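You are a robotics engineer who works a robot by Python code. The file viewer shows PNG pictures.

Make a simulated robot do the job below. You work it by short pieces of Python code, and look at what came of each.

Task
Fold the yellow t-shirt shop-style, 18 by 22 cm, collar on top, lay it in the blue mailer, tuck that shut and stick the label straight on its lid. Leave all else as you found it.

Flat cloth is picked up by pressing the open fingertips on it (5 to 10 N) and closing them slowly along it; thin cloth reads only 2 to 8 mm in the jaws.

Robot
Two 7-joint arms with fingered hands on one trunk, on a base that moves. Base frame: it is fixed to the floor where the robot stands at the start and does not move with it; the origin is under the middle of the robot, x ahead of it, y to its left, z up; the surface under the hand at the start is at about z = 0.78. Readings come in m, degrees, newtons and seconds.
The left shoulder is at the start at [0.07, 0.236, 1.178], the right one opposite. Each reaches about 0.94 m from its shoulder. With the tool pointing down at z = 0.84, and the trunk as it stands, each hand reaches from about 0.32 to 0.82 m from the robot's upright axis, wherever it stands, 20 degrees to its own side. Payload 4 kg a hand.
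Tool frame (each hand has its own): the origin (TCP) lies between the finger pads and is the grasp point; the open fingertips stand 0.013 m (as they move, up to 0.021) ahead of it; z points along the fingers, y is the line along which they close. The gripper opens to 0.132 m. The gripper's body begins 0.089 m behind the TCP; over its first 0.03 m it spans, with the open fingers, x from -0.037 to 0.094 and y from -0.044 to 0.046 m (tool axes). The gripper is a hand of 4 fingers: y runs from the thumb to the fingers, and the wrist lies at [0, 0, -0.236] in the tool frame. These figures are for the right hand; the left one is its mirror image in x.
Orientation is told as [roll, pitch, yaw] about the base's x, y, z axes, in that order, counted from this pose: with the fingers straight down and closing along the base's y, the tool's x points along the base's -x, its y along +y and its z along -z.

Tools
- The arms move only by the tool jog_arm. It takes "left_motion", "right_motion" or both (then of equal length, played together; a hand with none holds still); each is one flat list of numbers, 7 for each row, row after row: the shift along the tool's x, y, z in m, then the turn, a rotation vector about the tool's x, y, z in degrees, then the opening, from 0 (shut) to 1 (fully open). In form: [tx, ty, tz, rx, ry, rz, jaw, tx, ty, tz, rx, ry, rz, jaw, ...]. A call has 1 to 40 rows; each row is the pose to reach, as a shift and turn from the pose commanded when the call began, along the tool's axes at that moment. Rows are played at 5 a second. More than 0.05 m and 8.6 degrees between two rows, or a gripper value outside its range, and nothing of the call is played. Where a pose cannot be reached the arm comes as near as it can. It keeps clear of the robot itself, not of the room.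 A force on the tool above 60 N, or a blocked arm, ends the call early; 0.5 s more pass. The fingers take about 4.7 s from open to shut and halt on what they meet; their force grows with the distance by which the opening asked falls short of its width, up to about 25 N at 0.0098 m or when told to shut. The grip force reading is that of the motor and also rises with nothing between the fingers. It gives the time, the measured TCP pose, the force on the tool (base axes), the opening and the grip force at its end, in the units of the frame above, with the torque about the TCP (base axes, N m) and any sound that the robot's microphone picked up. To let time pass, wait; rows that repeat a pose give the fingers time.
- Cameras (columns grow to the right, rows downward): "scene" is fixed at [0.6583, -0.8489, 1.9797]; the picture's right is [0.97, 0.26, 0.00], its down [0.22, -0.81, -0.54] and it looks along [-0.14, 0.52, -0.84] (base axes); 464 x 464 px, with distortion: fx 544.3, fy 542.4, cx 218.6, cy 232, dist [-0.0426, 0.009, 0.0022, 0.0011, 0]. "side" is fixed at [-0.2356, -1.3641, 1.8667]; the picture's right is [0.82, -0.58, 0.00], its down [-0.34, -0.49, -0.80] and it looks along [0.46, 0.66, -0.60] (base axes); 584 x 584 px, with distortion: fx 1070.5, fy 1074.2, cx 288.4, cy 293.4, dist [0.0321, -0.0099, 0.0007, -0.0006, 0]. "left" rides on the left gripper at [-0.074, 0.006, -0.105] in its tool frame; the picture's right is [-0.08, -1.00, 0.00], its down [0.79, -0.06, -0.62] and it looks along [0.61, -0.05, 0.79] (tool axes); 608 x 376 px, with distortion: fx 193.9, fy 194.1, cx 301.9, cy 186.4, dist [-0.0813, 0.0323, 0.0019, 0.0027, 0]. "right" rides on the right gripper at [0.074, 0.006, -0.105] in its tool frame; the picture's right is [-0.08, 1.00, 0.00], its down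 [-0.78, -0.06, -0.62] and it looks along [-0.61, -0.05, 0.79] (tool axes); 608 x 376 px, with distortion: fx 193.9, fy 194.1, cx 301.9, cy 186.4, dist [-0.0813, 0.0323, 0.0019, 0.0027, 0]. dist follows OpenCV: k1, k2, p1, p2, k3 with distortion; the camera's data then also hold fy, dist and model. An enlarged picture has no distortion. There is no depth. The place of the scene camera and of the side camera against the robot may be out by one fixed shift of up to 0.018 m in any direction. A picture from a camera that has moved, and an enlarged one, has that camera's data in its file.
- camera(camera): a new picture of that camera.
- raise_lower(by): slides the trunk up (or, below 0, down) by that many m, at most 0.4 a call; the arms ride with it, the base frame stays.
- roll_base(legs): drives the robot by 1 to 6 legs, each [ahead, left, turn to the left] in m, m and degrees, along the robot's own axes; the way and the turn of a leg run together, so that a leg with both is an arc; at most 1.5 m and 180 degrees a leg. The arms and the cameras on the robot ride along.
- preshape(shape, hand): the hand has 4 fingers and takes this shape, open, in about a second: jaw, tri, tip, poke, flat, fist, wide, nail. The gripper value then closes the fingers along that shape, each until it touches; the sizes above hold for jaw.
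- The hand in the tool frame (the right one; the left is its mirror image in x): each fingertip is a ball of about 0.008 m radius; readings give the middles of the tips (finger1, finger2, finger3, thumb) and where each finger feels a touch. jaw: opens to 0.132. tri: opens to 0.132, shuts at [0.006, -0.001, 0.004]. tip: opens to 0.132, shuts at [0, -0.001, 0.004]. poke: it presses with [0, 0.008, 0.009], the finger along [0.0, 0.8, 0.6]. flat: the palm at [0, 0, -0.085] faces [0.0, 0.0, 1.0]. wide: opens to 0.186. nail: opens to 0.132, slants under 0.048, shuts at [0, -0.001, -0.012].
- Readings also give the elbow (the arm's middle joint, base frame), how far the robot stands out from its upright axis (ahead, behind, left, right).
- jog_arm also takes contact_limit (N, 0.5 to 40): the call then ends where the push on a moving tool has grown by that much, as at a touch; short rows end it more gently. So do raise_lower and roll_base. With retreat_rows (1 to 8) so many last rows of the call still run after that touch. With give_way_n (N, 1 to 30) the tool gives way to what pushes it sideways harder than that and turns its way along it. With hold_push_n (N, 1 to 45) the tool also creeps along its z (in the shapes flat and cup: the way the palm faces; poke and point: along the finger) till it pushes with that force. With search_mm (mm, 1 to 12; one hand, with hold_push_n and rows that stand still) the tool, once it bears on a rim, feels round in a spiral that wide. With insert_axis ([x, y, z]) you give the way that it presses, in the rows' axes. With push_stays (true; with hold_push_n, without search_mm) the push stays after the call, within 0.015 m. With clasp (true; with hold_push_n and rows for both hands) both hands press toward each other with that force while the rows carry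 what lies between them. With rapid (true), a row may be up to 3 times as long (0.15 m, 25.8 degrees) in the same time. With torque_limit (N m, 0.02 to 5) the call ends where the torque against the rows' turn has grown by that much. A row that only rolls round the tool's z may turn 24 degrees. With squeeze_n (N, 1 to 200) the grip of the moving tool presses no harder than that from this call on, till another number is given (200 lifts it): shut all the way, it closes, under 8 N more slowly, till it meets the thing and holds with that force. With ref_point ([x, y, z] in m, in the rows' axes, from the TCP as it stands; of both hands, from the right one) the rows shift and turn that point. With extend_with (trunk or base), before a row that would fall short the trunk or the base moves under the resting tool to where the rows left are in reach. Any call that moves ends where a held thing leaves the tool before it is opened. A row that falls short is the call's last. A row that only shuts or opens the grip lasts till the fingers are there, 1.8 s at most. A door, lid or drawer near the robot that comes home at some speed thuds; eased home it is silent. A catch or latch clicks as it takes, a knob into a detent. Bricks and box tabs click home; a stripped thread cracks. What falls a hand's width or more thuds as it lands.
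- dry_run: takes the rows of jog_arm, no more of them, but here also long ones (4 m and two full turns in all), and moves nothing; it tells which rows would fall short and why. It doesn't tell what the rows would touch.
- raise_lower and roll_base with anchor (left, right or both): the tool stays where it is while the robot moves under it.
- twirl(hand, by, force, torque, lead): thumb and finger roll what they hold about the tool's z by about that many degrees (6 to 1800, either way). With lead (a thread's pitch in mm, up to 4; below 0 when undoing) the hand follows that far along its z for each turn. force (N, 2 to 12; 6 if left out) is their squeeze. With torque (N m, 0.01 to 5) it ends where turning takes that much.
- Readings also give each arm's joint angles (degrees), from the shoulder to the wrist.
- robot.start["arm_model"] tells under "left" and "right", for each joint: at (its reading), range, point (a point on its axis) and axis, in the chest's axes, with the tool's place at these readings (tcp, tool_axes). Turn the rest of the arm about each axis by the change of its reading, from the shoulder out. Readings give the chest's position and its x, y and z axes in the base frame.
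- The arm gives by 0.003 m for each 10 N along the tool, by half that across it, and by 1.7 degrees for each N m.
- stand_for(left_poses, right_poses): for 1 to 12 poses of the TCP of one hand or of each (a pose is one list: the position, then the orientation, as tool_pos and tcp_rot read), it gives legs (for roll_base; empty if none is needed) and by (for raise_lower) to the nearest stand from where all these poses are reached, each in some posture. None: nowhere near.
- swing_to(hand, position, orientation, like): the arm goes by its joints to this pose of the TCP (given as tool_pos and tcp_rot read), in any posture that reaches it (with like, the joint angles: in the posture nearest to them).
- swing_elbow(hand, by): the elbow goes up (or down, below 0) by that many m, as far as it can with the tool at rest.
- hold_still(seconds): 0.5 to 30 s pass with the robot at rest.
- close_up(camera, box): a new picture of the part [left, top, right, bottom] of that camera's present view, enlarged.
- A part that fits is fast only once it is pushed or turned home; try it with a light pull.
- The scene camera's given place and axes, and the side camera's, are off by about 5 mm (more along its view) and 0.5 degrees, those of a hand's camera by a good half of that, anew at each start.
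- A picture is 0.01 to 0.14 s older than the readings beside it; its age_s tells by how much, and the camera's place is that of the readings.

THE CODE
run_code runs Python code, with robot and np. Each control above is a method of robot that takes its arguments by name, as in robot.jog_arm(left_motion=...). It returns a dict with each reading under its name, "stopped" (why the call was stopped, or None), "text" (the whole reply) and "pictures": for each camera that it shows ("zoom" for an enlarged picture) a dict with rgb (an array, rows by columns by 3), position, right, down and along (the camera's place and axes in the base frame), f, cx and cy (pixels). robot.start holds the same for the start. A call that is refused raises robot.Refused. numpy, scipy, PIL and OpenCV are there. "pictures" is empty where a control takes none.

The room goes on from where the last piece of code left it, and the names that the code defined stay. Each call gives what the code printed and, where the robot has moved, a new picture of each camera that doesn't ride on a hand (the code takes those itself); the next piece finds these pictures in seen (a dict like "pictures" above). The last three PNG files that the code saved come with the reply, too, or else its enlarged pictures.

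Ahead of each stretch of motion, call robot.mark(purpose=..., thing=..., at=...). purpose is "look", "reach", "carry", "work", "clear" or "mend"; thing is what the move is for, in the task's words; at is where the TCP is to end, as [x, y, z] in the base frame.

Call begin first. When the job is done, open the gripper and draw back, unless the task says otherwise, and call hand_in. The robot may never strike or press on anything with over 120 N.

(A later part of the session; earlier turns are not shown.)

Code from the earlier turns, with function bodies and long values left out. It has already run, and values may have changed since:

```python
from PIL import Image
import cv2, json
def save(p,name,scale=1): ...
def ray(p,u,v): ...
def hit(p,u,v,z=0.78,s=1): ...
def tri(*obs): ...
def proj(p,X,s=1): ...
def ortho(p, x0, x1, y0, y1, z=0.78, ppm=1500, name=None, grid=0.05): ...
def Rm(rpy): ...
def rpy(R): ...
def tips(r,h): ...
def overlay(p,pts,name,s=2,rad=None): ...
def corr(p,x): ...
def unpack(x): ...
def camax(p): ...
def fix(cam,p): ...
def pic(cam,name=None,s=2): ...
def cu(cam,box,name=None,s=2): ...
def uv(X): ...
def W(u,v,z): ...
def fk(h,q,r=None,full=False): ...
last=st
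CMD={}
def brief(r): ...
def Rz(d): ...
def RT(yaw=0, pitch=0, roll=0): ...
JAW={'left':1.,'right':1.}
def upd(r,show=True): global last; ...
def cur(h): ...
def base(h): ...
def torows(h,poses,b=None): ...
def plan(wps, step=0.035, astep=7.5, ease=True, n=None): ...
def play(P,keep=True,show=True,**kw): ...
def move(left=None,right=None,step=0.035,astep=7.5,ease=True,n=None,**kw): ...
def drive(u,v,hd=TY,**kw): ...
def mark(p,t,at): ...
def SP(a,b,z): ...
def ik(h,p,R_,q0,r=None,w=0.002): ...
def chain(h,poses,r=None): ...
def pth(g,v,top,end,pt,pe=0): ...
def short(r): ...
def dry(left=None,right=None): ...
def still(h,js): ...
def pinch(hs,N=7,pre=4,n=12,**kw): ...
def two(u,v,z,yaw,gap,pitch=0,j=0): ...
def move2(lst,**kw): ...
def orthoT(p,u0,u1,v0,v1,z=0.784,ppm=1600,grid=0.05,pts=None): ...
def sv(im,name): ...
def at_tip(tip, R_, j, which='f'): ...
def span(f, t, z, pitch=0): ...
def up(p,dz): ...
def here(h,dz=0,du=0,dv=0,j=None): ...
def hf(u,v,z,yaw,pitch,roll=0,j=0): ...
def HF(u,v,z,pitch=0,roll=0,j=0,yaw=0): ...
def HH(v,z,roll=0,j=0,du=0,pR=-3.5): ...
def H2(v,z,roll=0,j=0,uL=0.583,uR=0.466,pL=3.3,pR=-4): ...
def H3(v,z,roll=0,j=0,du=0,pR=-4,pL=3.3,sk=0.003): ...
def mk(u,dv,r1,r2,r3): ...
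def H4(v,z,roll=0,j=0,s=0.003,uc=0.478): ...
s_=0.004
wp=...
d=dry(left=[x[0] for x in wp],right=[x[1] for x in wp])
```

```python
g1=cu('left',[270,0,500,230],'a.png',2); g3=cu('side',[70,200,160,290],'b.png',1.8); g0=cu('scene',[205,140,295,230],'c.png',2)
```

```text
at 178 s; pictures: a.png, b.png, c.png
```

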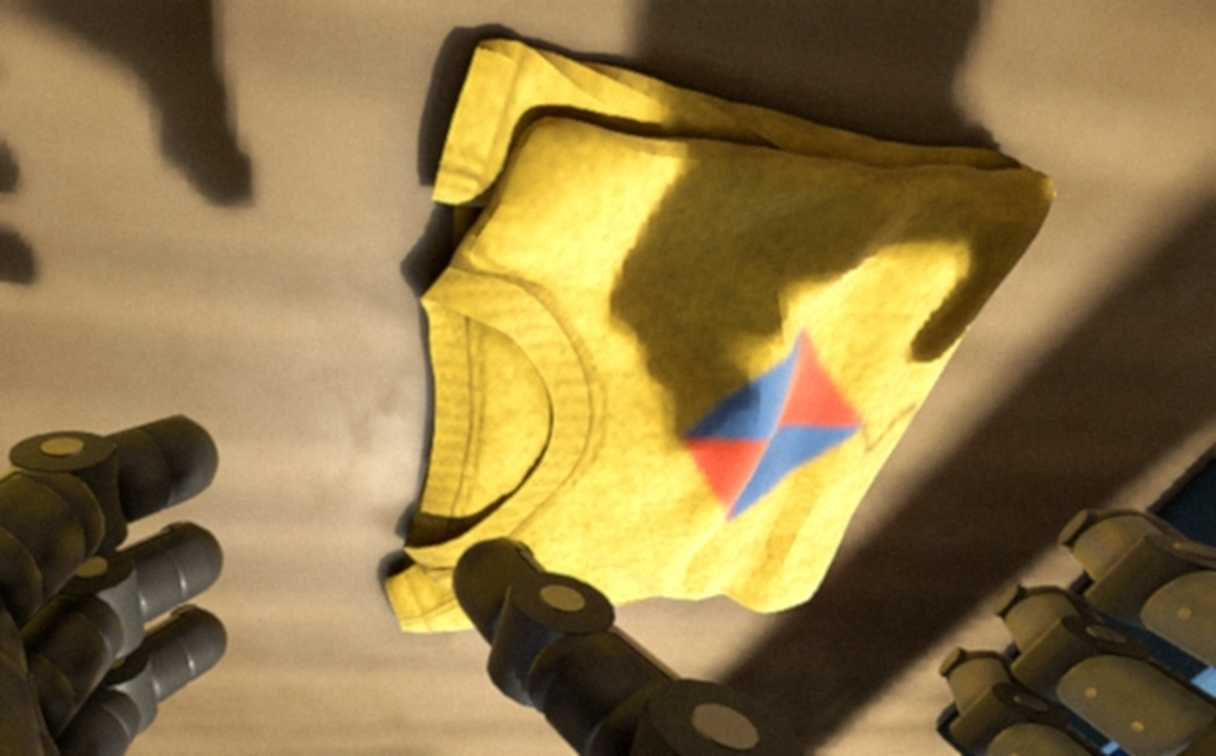

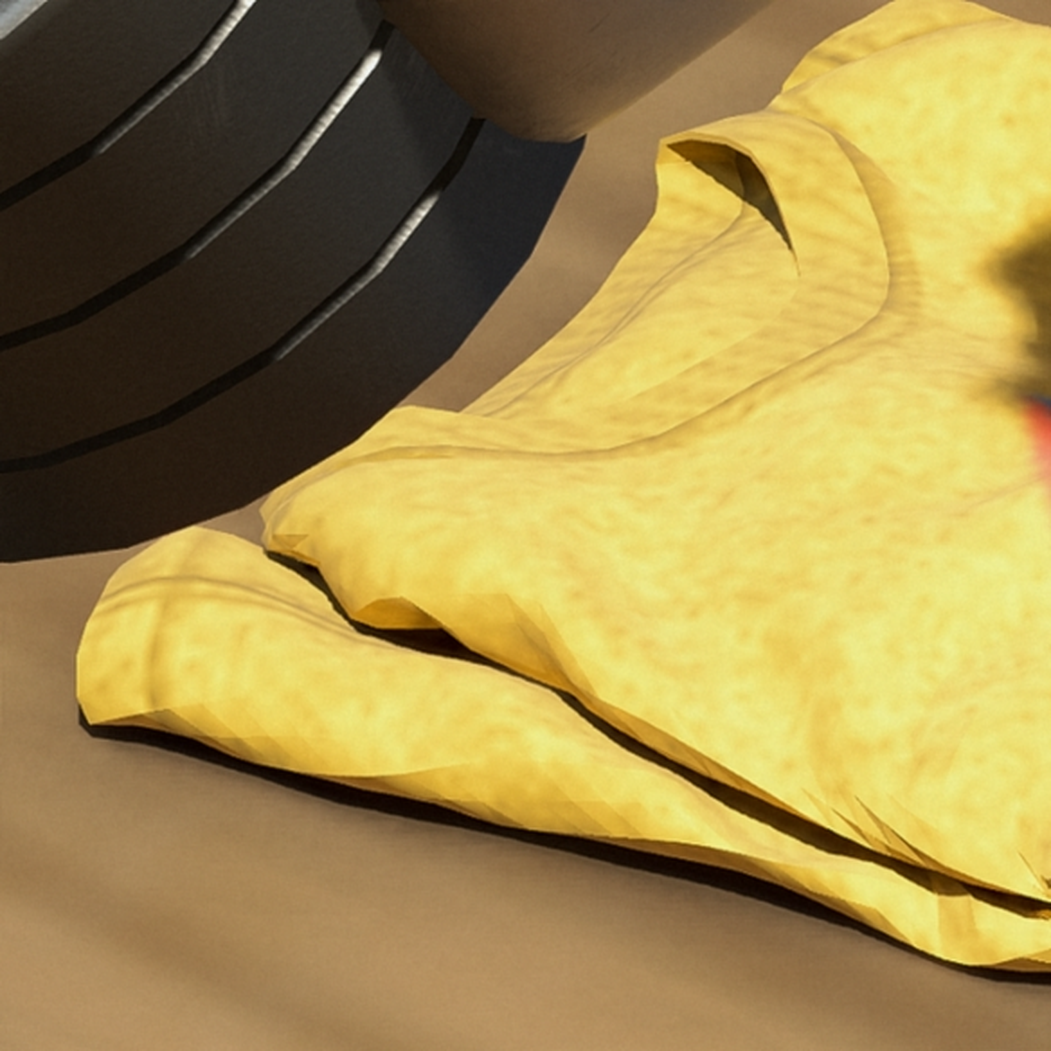

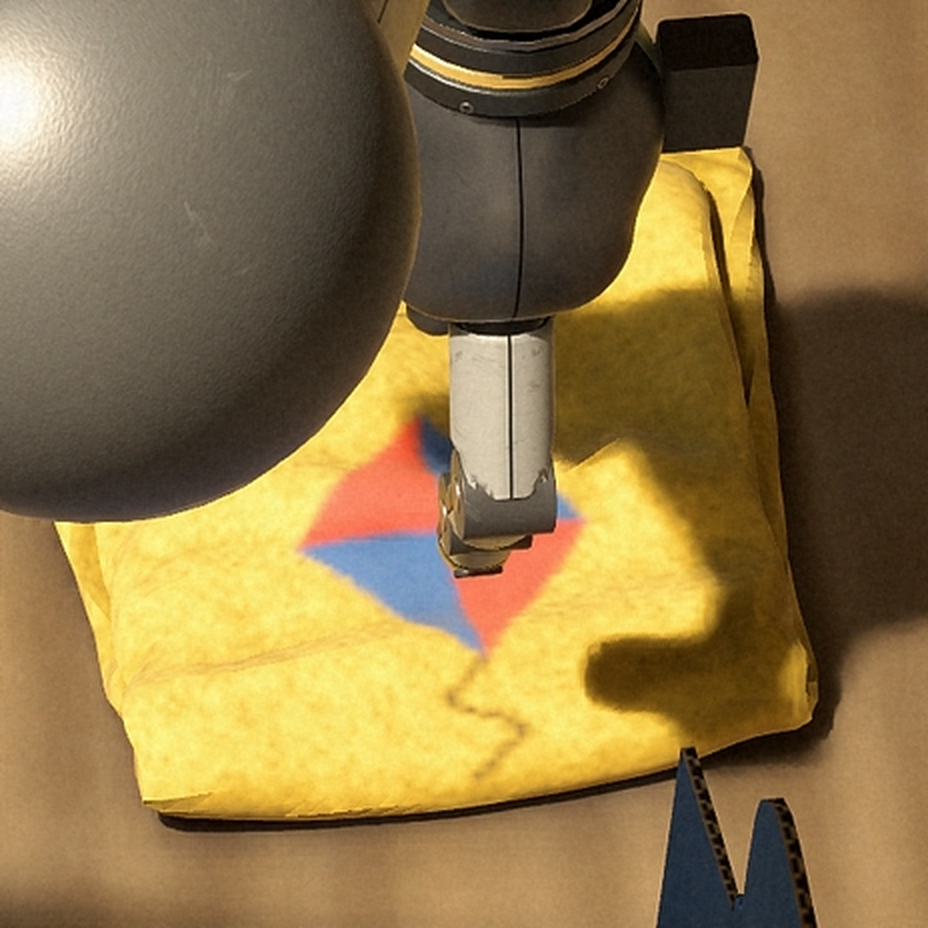

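```python
def T3(nm,*o):
    X,res=tri(*o); print(nm,uv(X),res); return uv(X)
T3('far hem corner',(g1,482,42,2),(g0,743,148,2))
T3('far shoulder',(g1,535,118,2),(g0,668,156,2))
T3('near hem corner',(g1,402,630,2),(g3,77,670,1.8))
T3('near hem flap top',(g1,386,582,2),(g3,190,526,1.8))
T3('collar far tip',(g1,421,299,2),(g3,660,142,1.8))
T3('collar near tip',(g1,404,549,2),(g3,395,408,1.8))
T3('fold near',(g1,808,600,2),(g0,142,800,2))
T3('fold far',(g1,1052,190,2),(g0,812,715,2))
T3('kite top',(g1,688,438,2),(g0,418,418,2))
T3('kite bottom',(g1,861,425,2),(g0,484,652,2))
T3('kite near',(g1,731,519,2),(g0,302,548,2))
T3('kite far',(g1,803,330,2),(g0,585,518,2))
for q in [(85,722),(300,775),(520,832),(750,878),(950,965)]: print(uv(hit(g3,*q,0.784,1.8)))
for q in [(265,545),(360,622),(450,632),(560,690),(800,820),(1040,900)]: print(uv(hit(g3,*q,0.798,1.8)))
```

```text
far hem corner [ 0.5844 -0.0247  0.7917] [0.0002, 0.0002]
far shoulder [ 0.5644 -0.0388  0.8074] [0.0044, 0.0044]
near hem corner [ 0.3665 -0.0337  0.7934] [0.0001, 0.0001]
near hem flap top [ 0.4002 -0.0224  0.7963] [0.0024, 0.0024]
collar far tip [ 0.5189 -0.0163  0.7993] [0.0, 0.0]
collar near tip [ 0.4288 -0.0303  0.8053] [0.0088, 0.0088]
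fold near [ 0.3968 -0.2347  0.8085] [0.001, 0.001]
fold far [ 0.5671 -0.2235  0.8047] [0.0013, 0.0013]
kite top [ 0.4799 -0.1258  0.8142] [0.0002, 0.0002]
kite bottom [ 0.4872 -0.1999  0.8112] [0.0001, 0.0001]
kite near [ 0.4448 -0.1638  0.8131] [0.0001, 0.0001]
kite far [ 0.5194 -0.1572  0.807 ] [0.0003, 0.0003]
[ 0.3666 -0.0337  0.784 ]
[ 0.3743 -0.0691  0.784 ]
[ 0.3816 -0.1055  0.784 ]
[ 0.3917 -0.1407  0.784 ]
[ 0.3915 -0.1785  0.784 ]
[ 0.4019 -0.0393  0.798 ]
[ 0.3947 -0.0646  0.798 ]
[ 0.4002 -0.0773  0.798 ]
[ 0.398  -0.1006  0.798 ]
[ 0.3926 -0.1509  0.798 ]
[ 0.3968 -0.1921  0.798 ]
at 178 s; pictures: none, as the robot has not moved
```

```python
def rays_on(pa,pts,sa,pb,sb,name,zs=(0.78,0.79,0.80,0.81,0.82)):
    im=np.array(Image.fromarray(pb['rgb'].astype(np.uint8)).resize((int(pb['rgb'].shape[1]*sb),int(pb['rgb'].shape[0]*sb)),Image.LANCZOS))
    cols=[(255,0,0),(0,0,255),(0,130,0),(200,0,200),(0,150,200),(0,0,0),(255,120,0)]
    for k,q in enumerate(pts):
        Q=[tuple(int(round(a)) for a in proj(pb,hit(pa,*q,z,sa),sb)[0]) for z in zs]
        for a,b in zip(Q,Q[1:]): cv2.line(im,a,b,cols[k%7],1)
        for a,z in zip(Q,zs): cv2.circle(im,a,3,cols[k%7],-1)
        cv2.putText(im,'%.2f'%zs[0],(Q[0][0]+4,Q[0][1]+10),0,.45,cols[k%7],1)
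    Image.fromarray(im).save(name)
g4=cu('side',[95,200,175,280])
rays_on(g1,[(433,430),(472,430),(551,430),(600,430)],2,g4,2,'a.png')
g2=cu('right',[300,20,480,200])
rays_on(g1,[(433,430),(472,430),(551,430),(600,430)],2,g2,2,'b.png')
for q in [(433,430),(472,430),(551,430),(600,430)]: print([uv(hit(g1,*q,z,2)).round(3) for z in (0.79,0.80,0.81)])
```

```text
[array([ 0.47 , -0.032,  0.79 ]), array([ 0.474, -0.029,  0.8  ]), array([ 0.478, -0.026,  0.81 ])]
[array([ 0.471, -0.048,  0.79 ]), array([ 0.474, -0.044,  0.8  ]), array([ 0.478, -0.041,  0.81 ])]
[array([ 0.472, -0.082,  0.79 ]), array([ 0.476, -0.077,  0.8  ]), array([ 0.479, -0.072,  0.81 ])]
[array([ 0.473, -0.104,  0.79 ]), array([ 0.477, -0.097,  0.8  ]), array([ 0.48 , -0.091,  0.81 ])]
at 178 s; pictures: a.png, b.png
```

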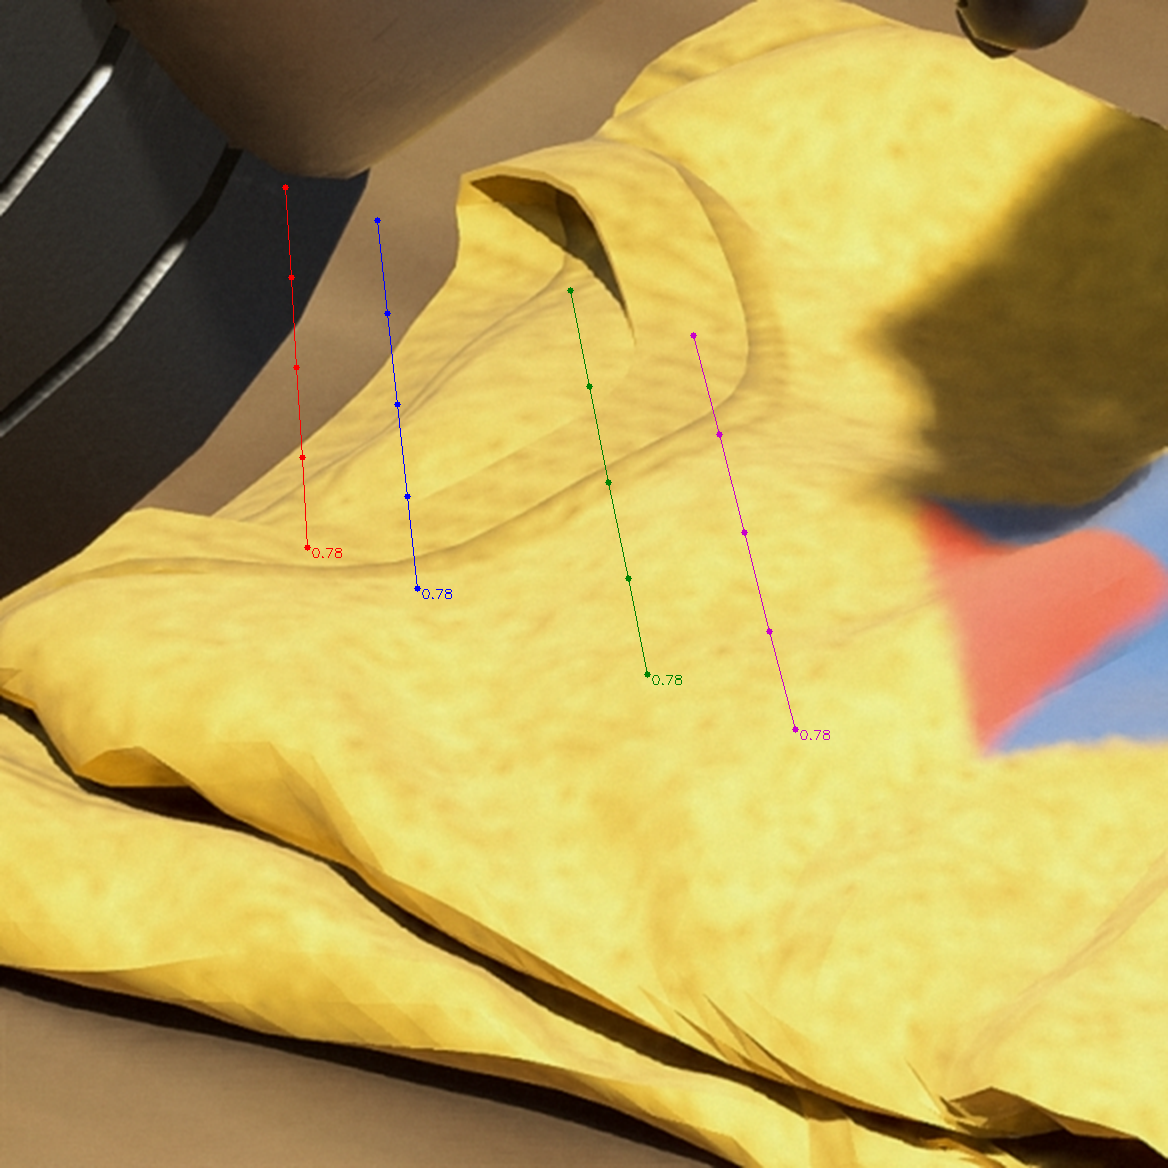

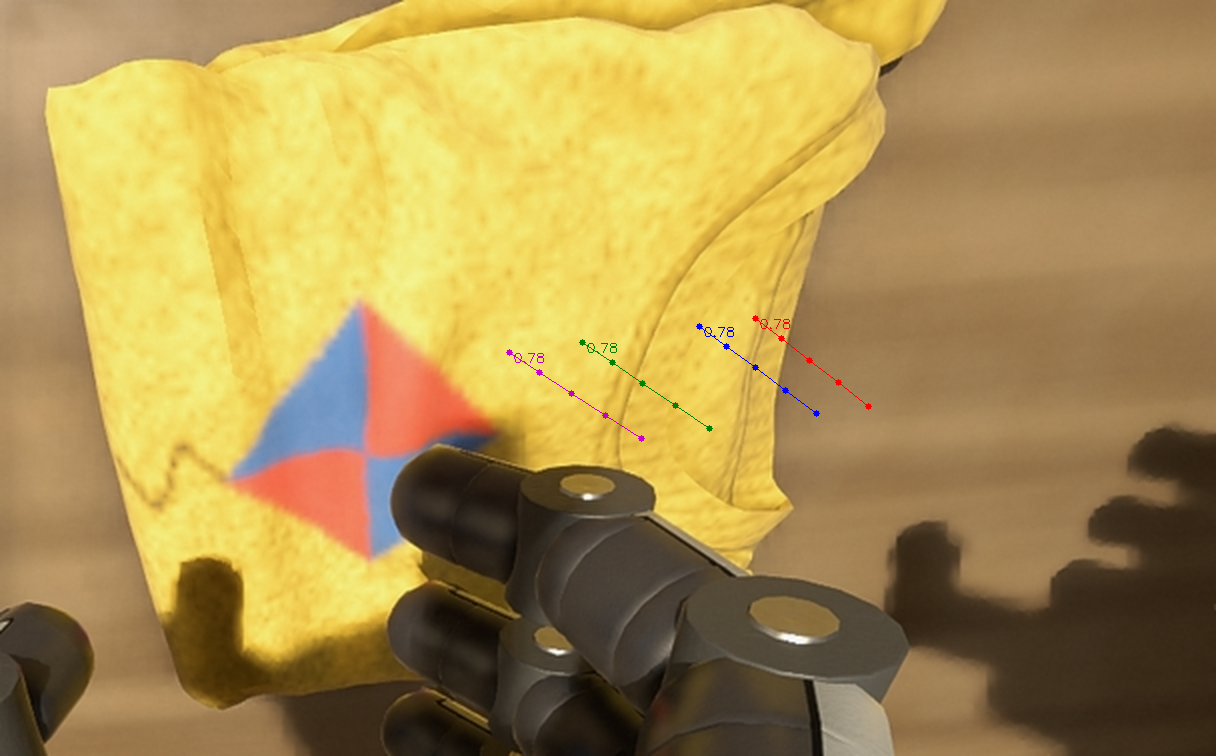

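```python
wp=[(HF(0.48,0.06,0.915,0,-8,0.45,yaw=55),HF(0.476,-0.125,0.875,0,-3,0.47)),(HF(0.478,0.075,0.90,0,-10,0.5,yaw=90),HF(0.476,-0.094,0.838,0,-7,0.5))]
d=dry(left=[x[0] for x in wp],right=[x[1] for x in wp])
if 'every row' in d['text']:
    mark('mend','yellow t-shirt',wp[-1][1][0])
    move2(wp,step=0.03,astep=8)
    T=tips(last,'right'); print(np.array([uv(t) for t in T]))
    f1=cu('left',[180,40,430,290],'a.png',2); f2=pic('right','b.png',2)
    sv(orthoT(f2,0.40,0.56,-0.18,0.0,z=0.805,ppm=5000,pts=T),'c.png')
```

```text
every row is in reach
t 181.7 stopped: None
  left uvz [0.478  0.0777 0.8976] rpyT [ 0.2  9.7 90.2] F [-0.4 -0.5  0.1] w 0.064 g 0.1 elb [0.32 0.36 1.26] q [ 111   47 -111  116  -69   14  -20]
  right uvz [ 0.4761 -0.0936  0.8352] rpyT [-7.1  0.1  0.1] F [ 0.2 -0.2  0.3] w 0.0645 g 0.0 elb [ 0.4  -0.3   1.28] q [ 111   -3 -121   95  -64   19   95]
[[ 0.4526 -0.0542  0.8251]
 [ 0.476  -0.0542  0.8246]
 [ 0.4987 -0.0546  0.8254]
 [ 0.476  -0.1365  0.8366]]
at 182 s; pictures: scene, side, a.png, b.png, c.png
```

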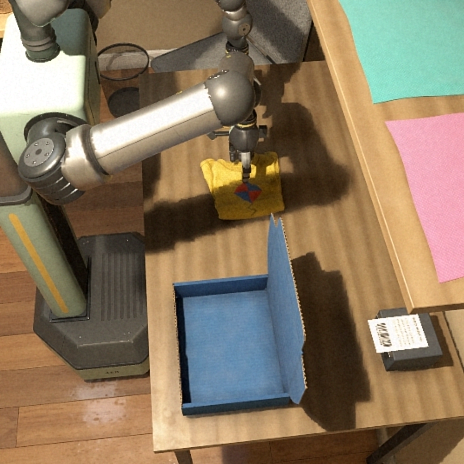

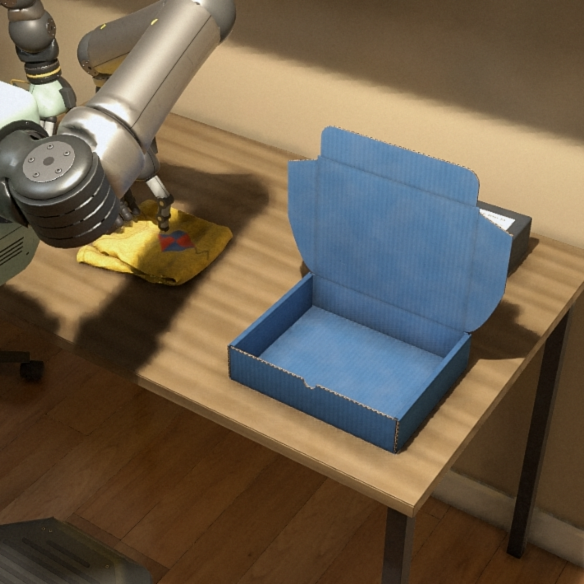

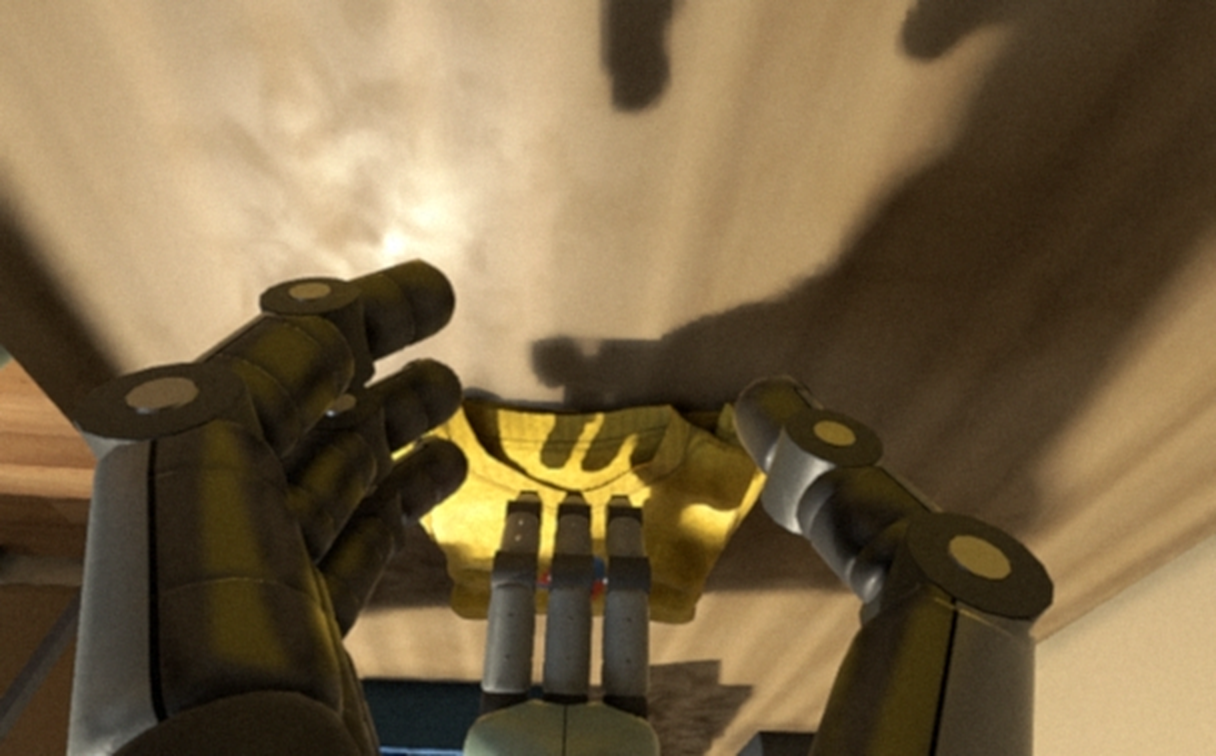

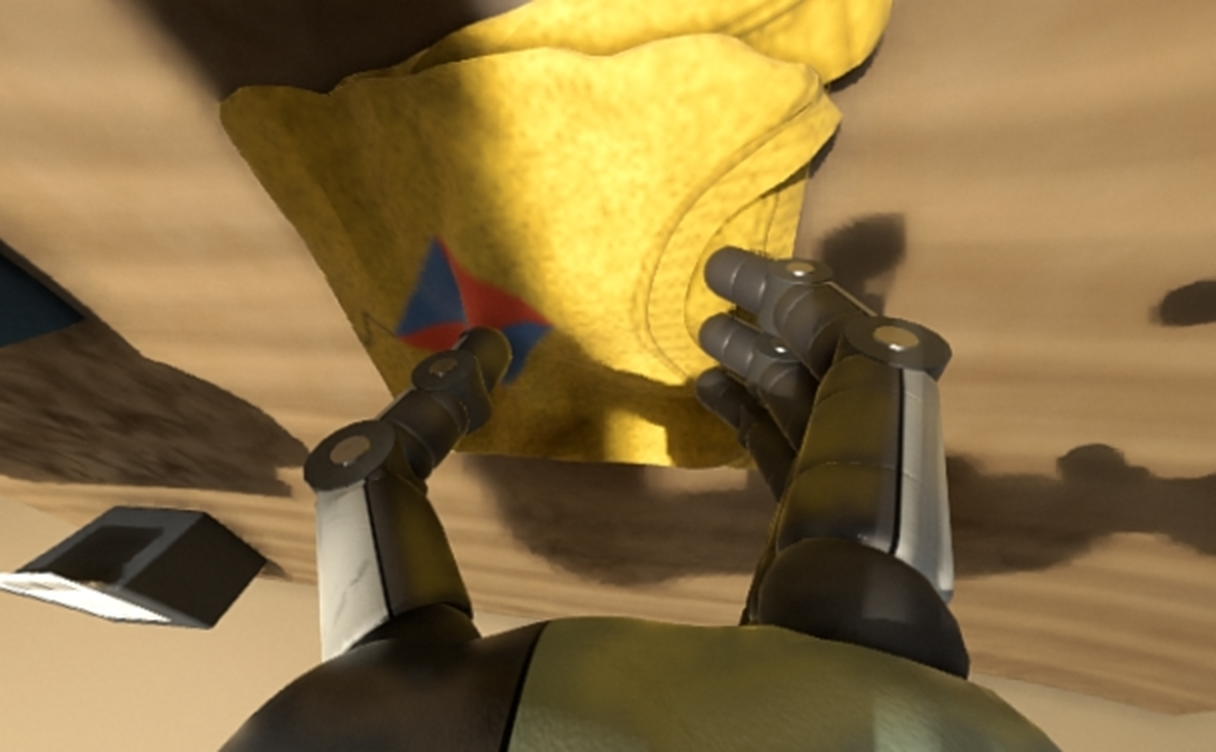

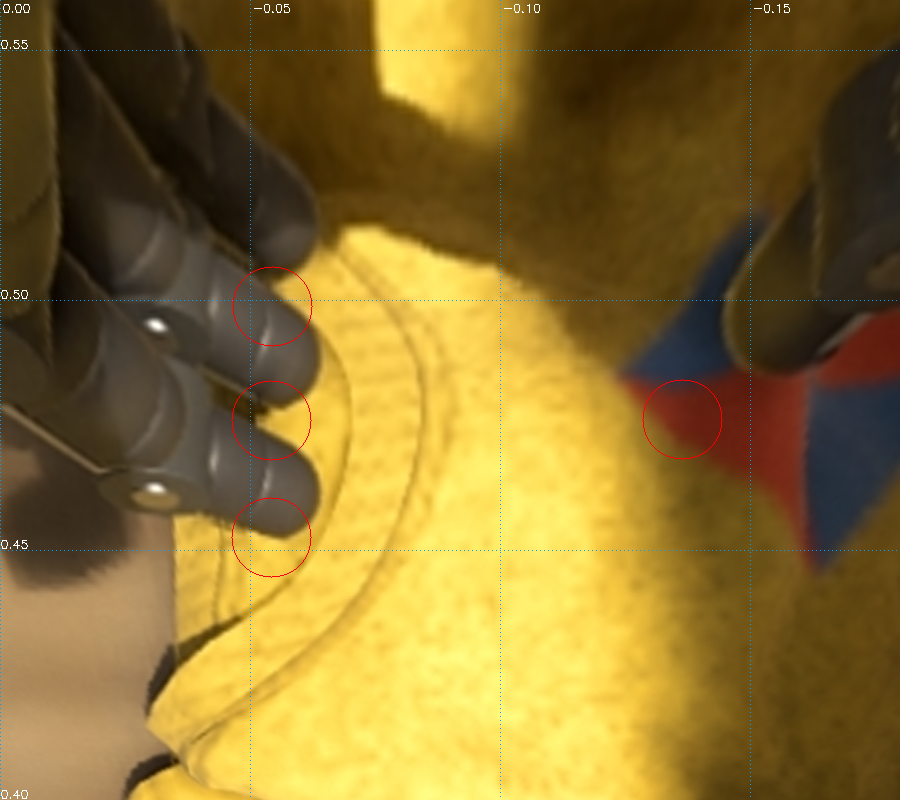

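```python
move(right=[HF(0.476,-0.090,0.815,0,-7,0.5)],step=0.012)
play({'right':still('right',list(np.linspace(0.5,0,12)[1:])+[0,0])},squeeze_n=10)
f1=cu('left',[230,110,370,250],'a.png',2); f2=pic('right','b.png',2)
print(last['right_fingertips'])
```

```text
t 182.5 stopped: None
  left uvz [0.4782 0.0777 0.8976] rpyT [ 0.2  9.7 90.2] F [-0.5 -0.5  0.1] w 0.064 g 0.1 elb [0.32 0.36 1.26] q [ 111   47 -111  116  -69   14  -20]
  right uvz [ 0.477  -0.0904  0.8123] rpyT [-7.1  0.2 -0. ] F [ 0.1 -0.   0.4] w 0.0645 g 0.0 elb [ 0.4  -0.29  1.27] q [ 108   -4 -122   93  -63   17   94]
t 185.9 stopped: None
  left uvz [0.4781 0.0776 0.8976] rpyT [ 0.2  9.7 90.2] F [-0.3 -0.4  0.2] w 0.064 g 0.0 elb [0.32 0.36 1.26] q [ 111   47 -111  116  -69   14  -20]
  right uvz [ 0.4769 -0.0905  0.8125] rpyT [-7.1  0.1  0.1] F [ 0.2 -0.3  0.4] w 0.0086 g 10.4 elb [ 0.4  -0.29  1.27] q [ 108   -4 -122   93  -63   17   94]
[[0.0224, 0.0078, 0.0036], [-0.0003, 0.0105, 0.0032], [-0.0227, 0.0084, 0.0028], [0.0, -0.0068, 0.0011]]
at 186 s; pictures: scene, side, a.png, b.png
```

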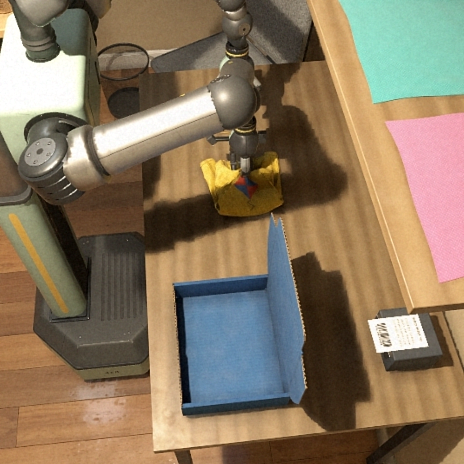

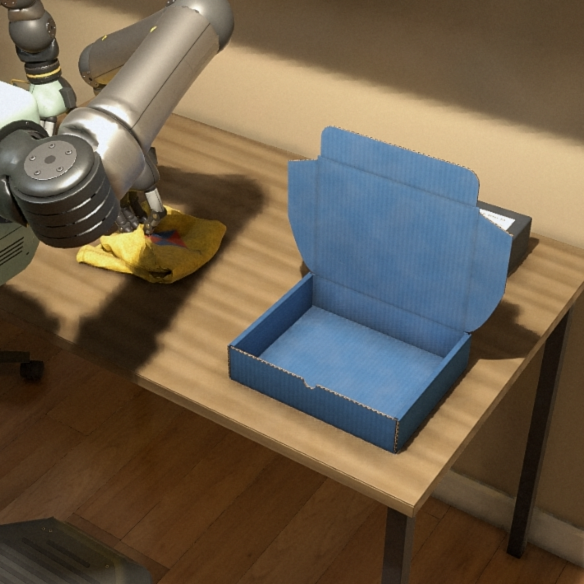

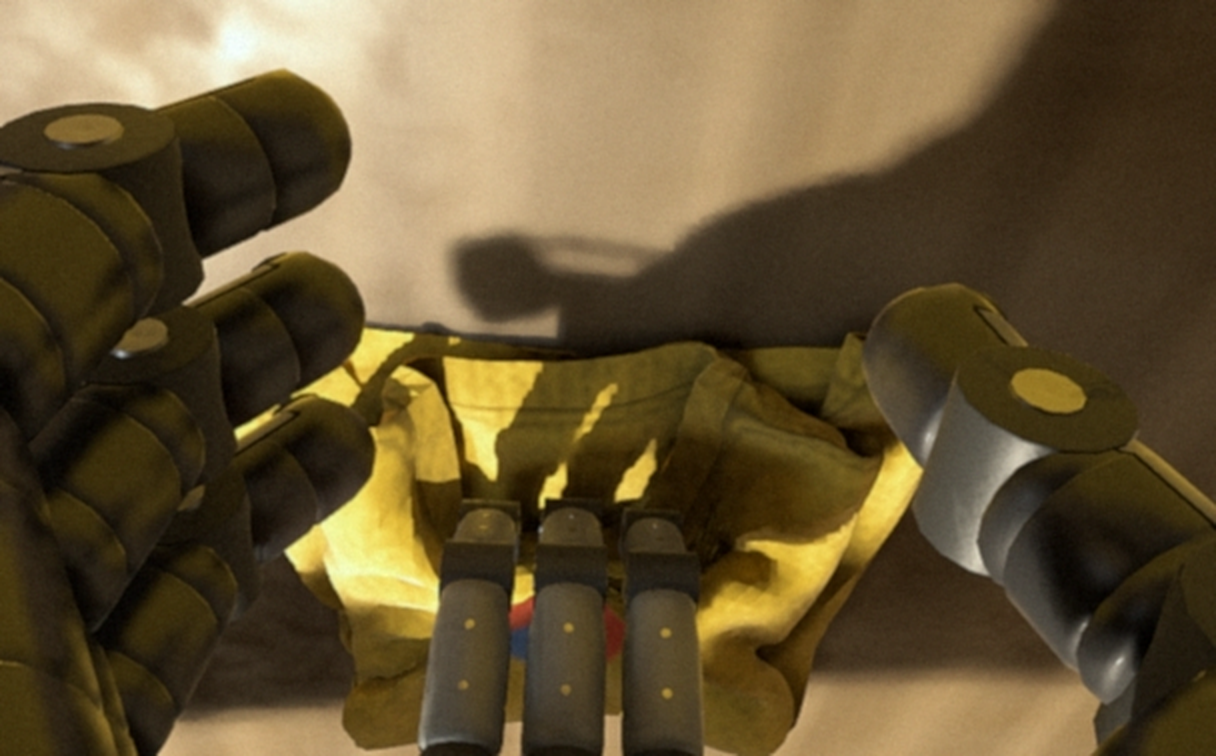

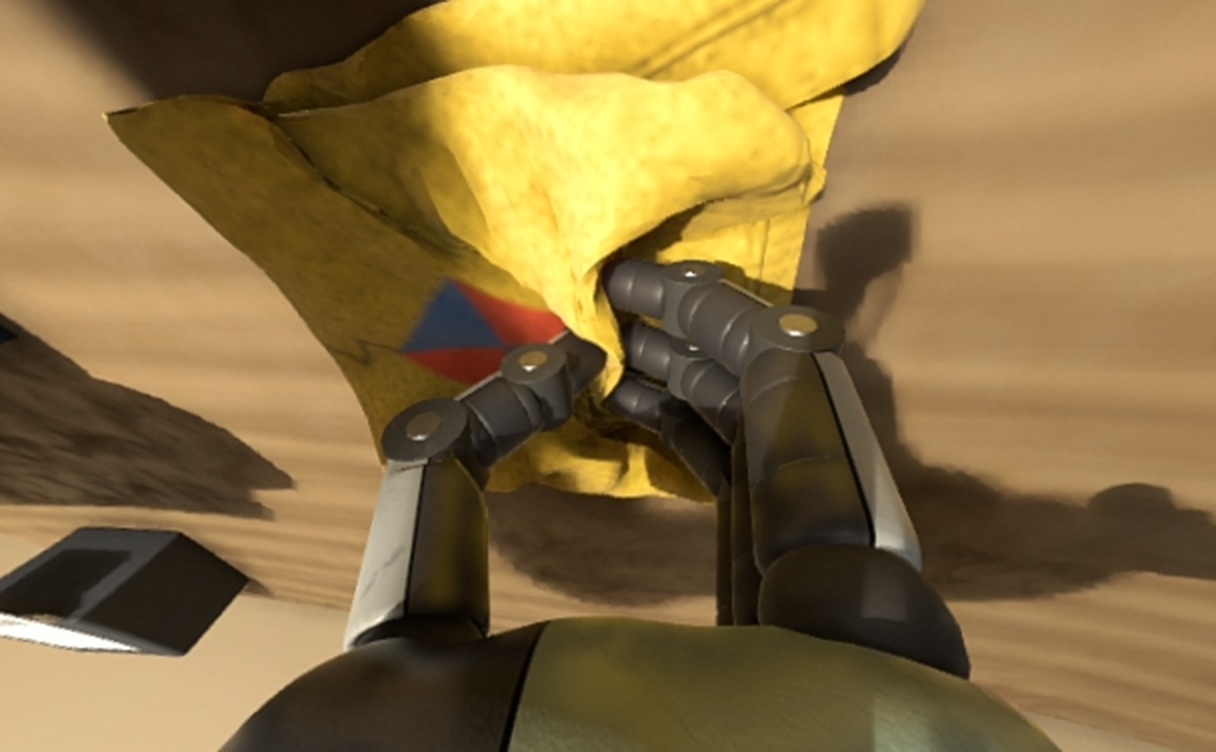

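```python
wp=[HF(0.477,-0.10,0.85,0,3),HF(0.477,-0.135,0.888,0,18),HF(0.477,-0.18,0.905,0,30)]
d=dry(right=wp)
if 'every row' in d['text']:
    mark('mend','yellow t-shirt',wp[-1][0])
    move(right=wp,step=0.018)
    f1=cu('left',[210,100,390,280],'a.png',2); f2=pic('right','b.png',2); f3=cu('side',[60,160,240,320],'c.png',1.8)
```

```text
every row is in reach
t 189.1 stopped: None
  left uvz [0.478  0.0768 0.8976] rpyT [ 0.2  9.6 90.2] F [-0.1 -0.5 -0.1] w 0.064 g 0.0 elb [0.32 0.36 1.26] q [ 111   47 -111  116  -69   14  -20]
  right uvz [ 0.4778 -0.1797  0.9025] rpyT [30.   0.2  0.1] F [-0.9  1.4 -0.7] w 0.0011 g 10.4 elb [ 0.32 -0.57  1.26] q [ 112   44 -119  118  -42   16   76]
at 189 s; pictures: scene, side, a.png, b.png, c.png
```

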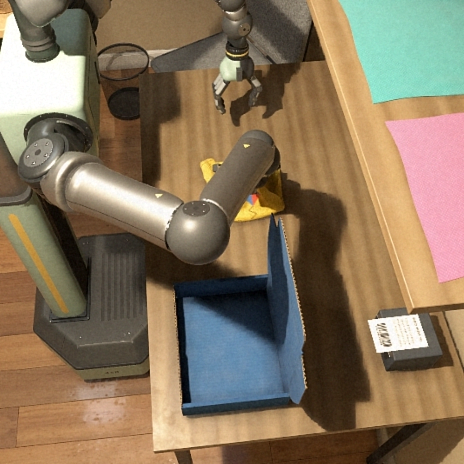

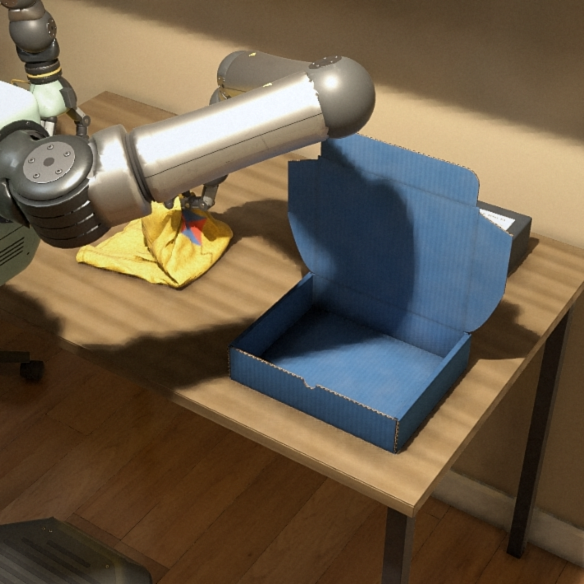

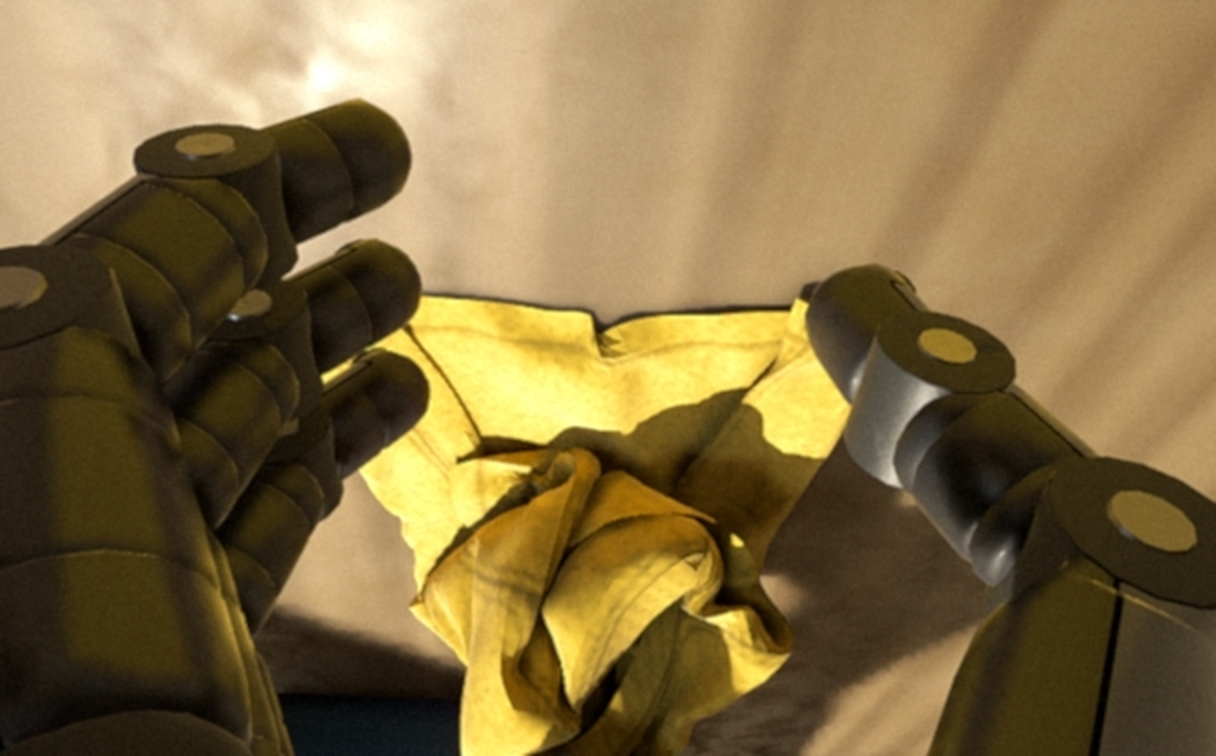

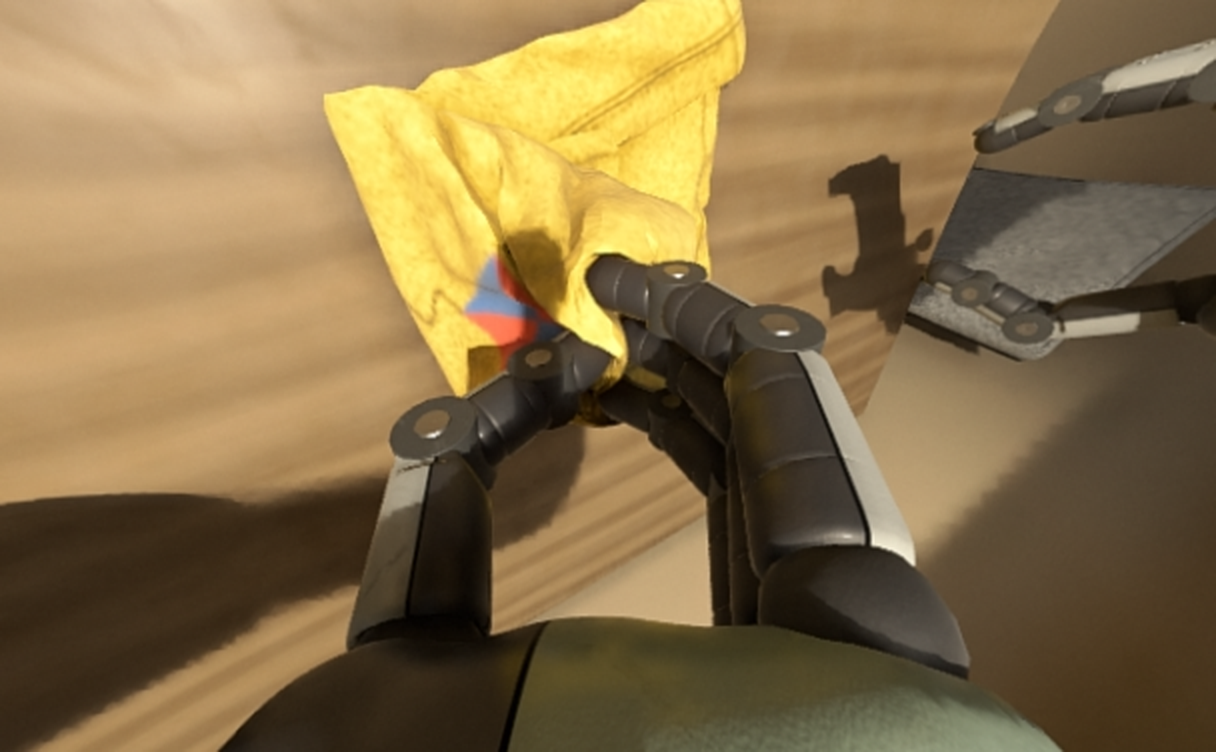

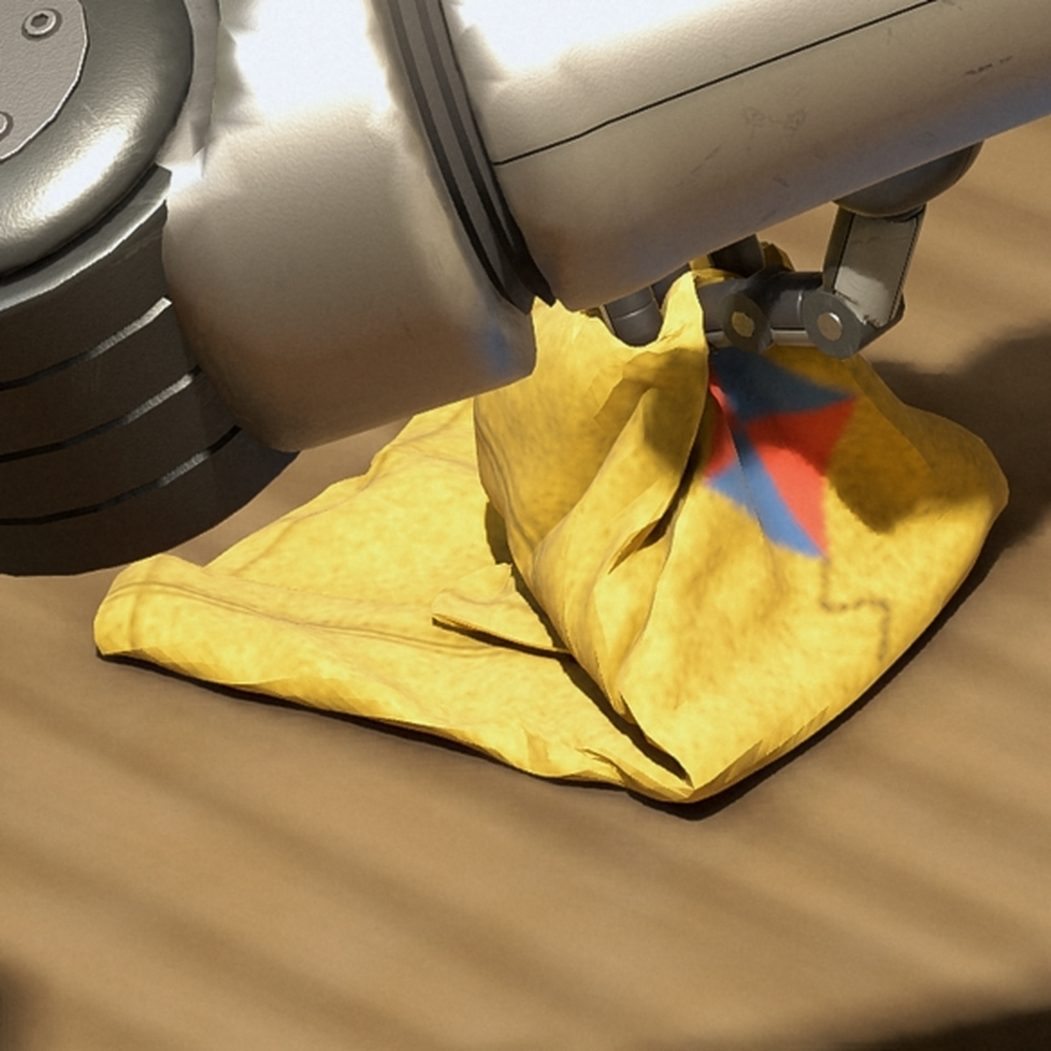

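```python
g2=cu('right',[220,0,400,150]); g3=cu('side',[70,215,170,295],'b.png',2)
sv(orthoT(g2,0.35,0.6,-0.18,0.01,z=0.79,ppm=4000),'a.png')
sv(orthoT(f1,0.35,0.6,-0.18,0.01,z=0.79,ppm=4000),'c.png')
```

```text
at 189 s; pictures: b.png, a.png, c.png
```

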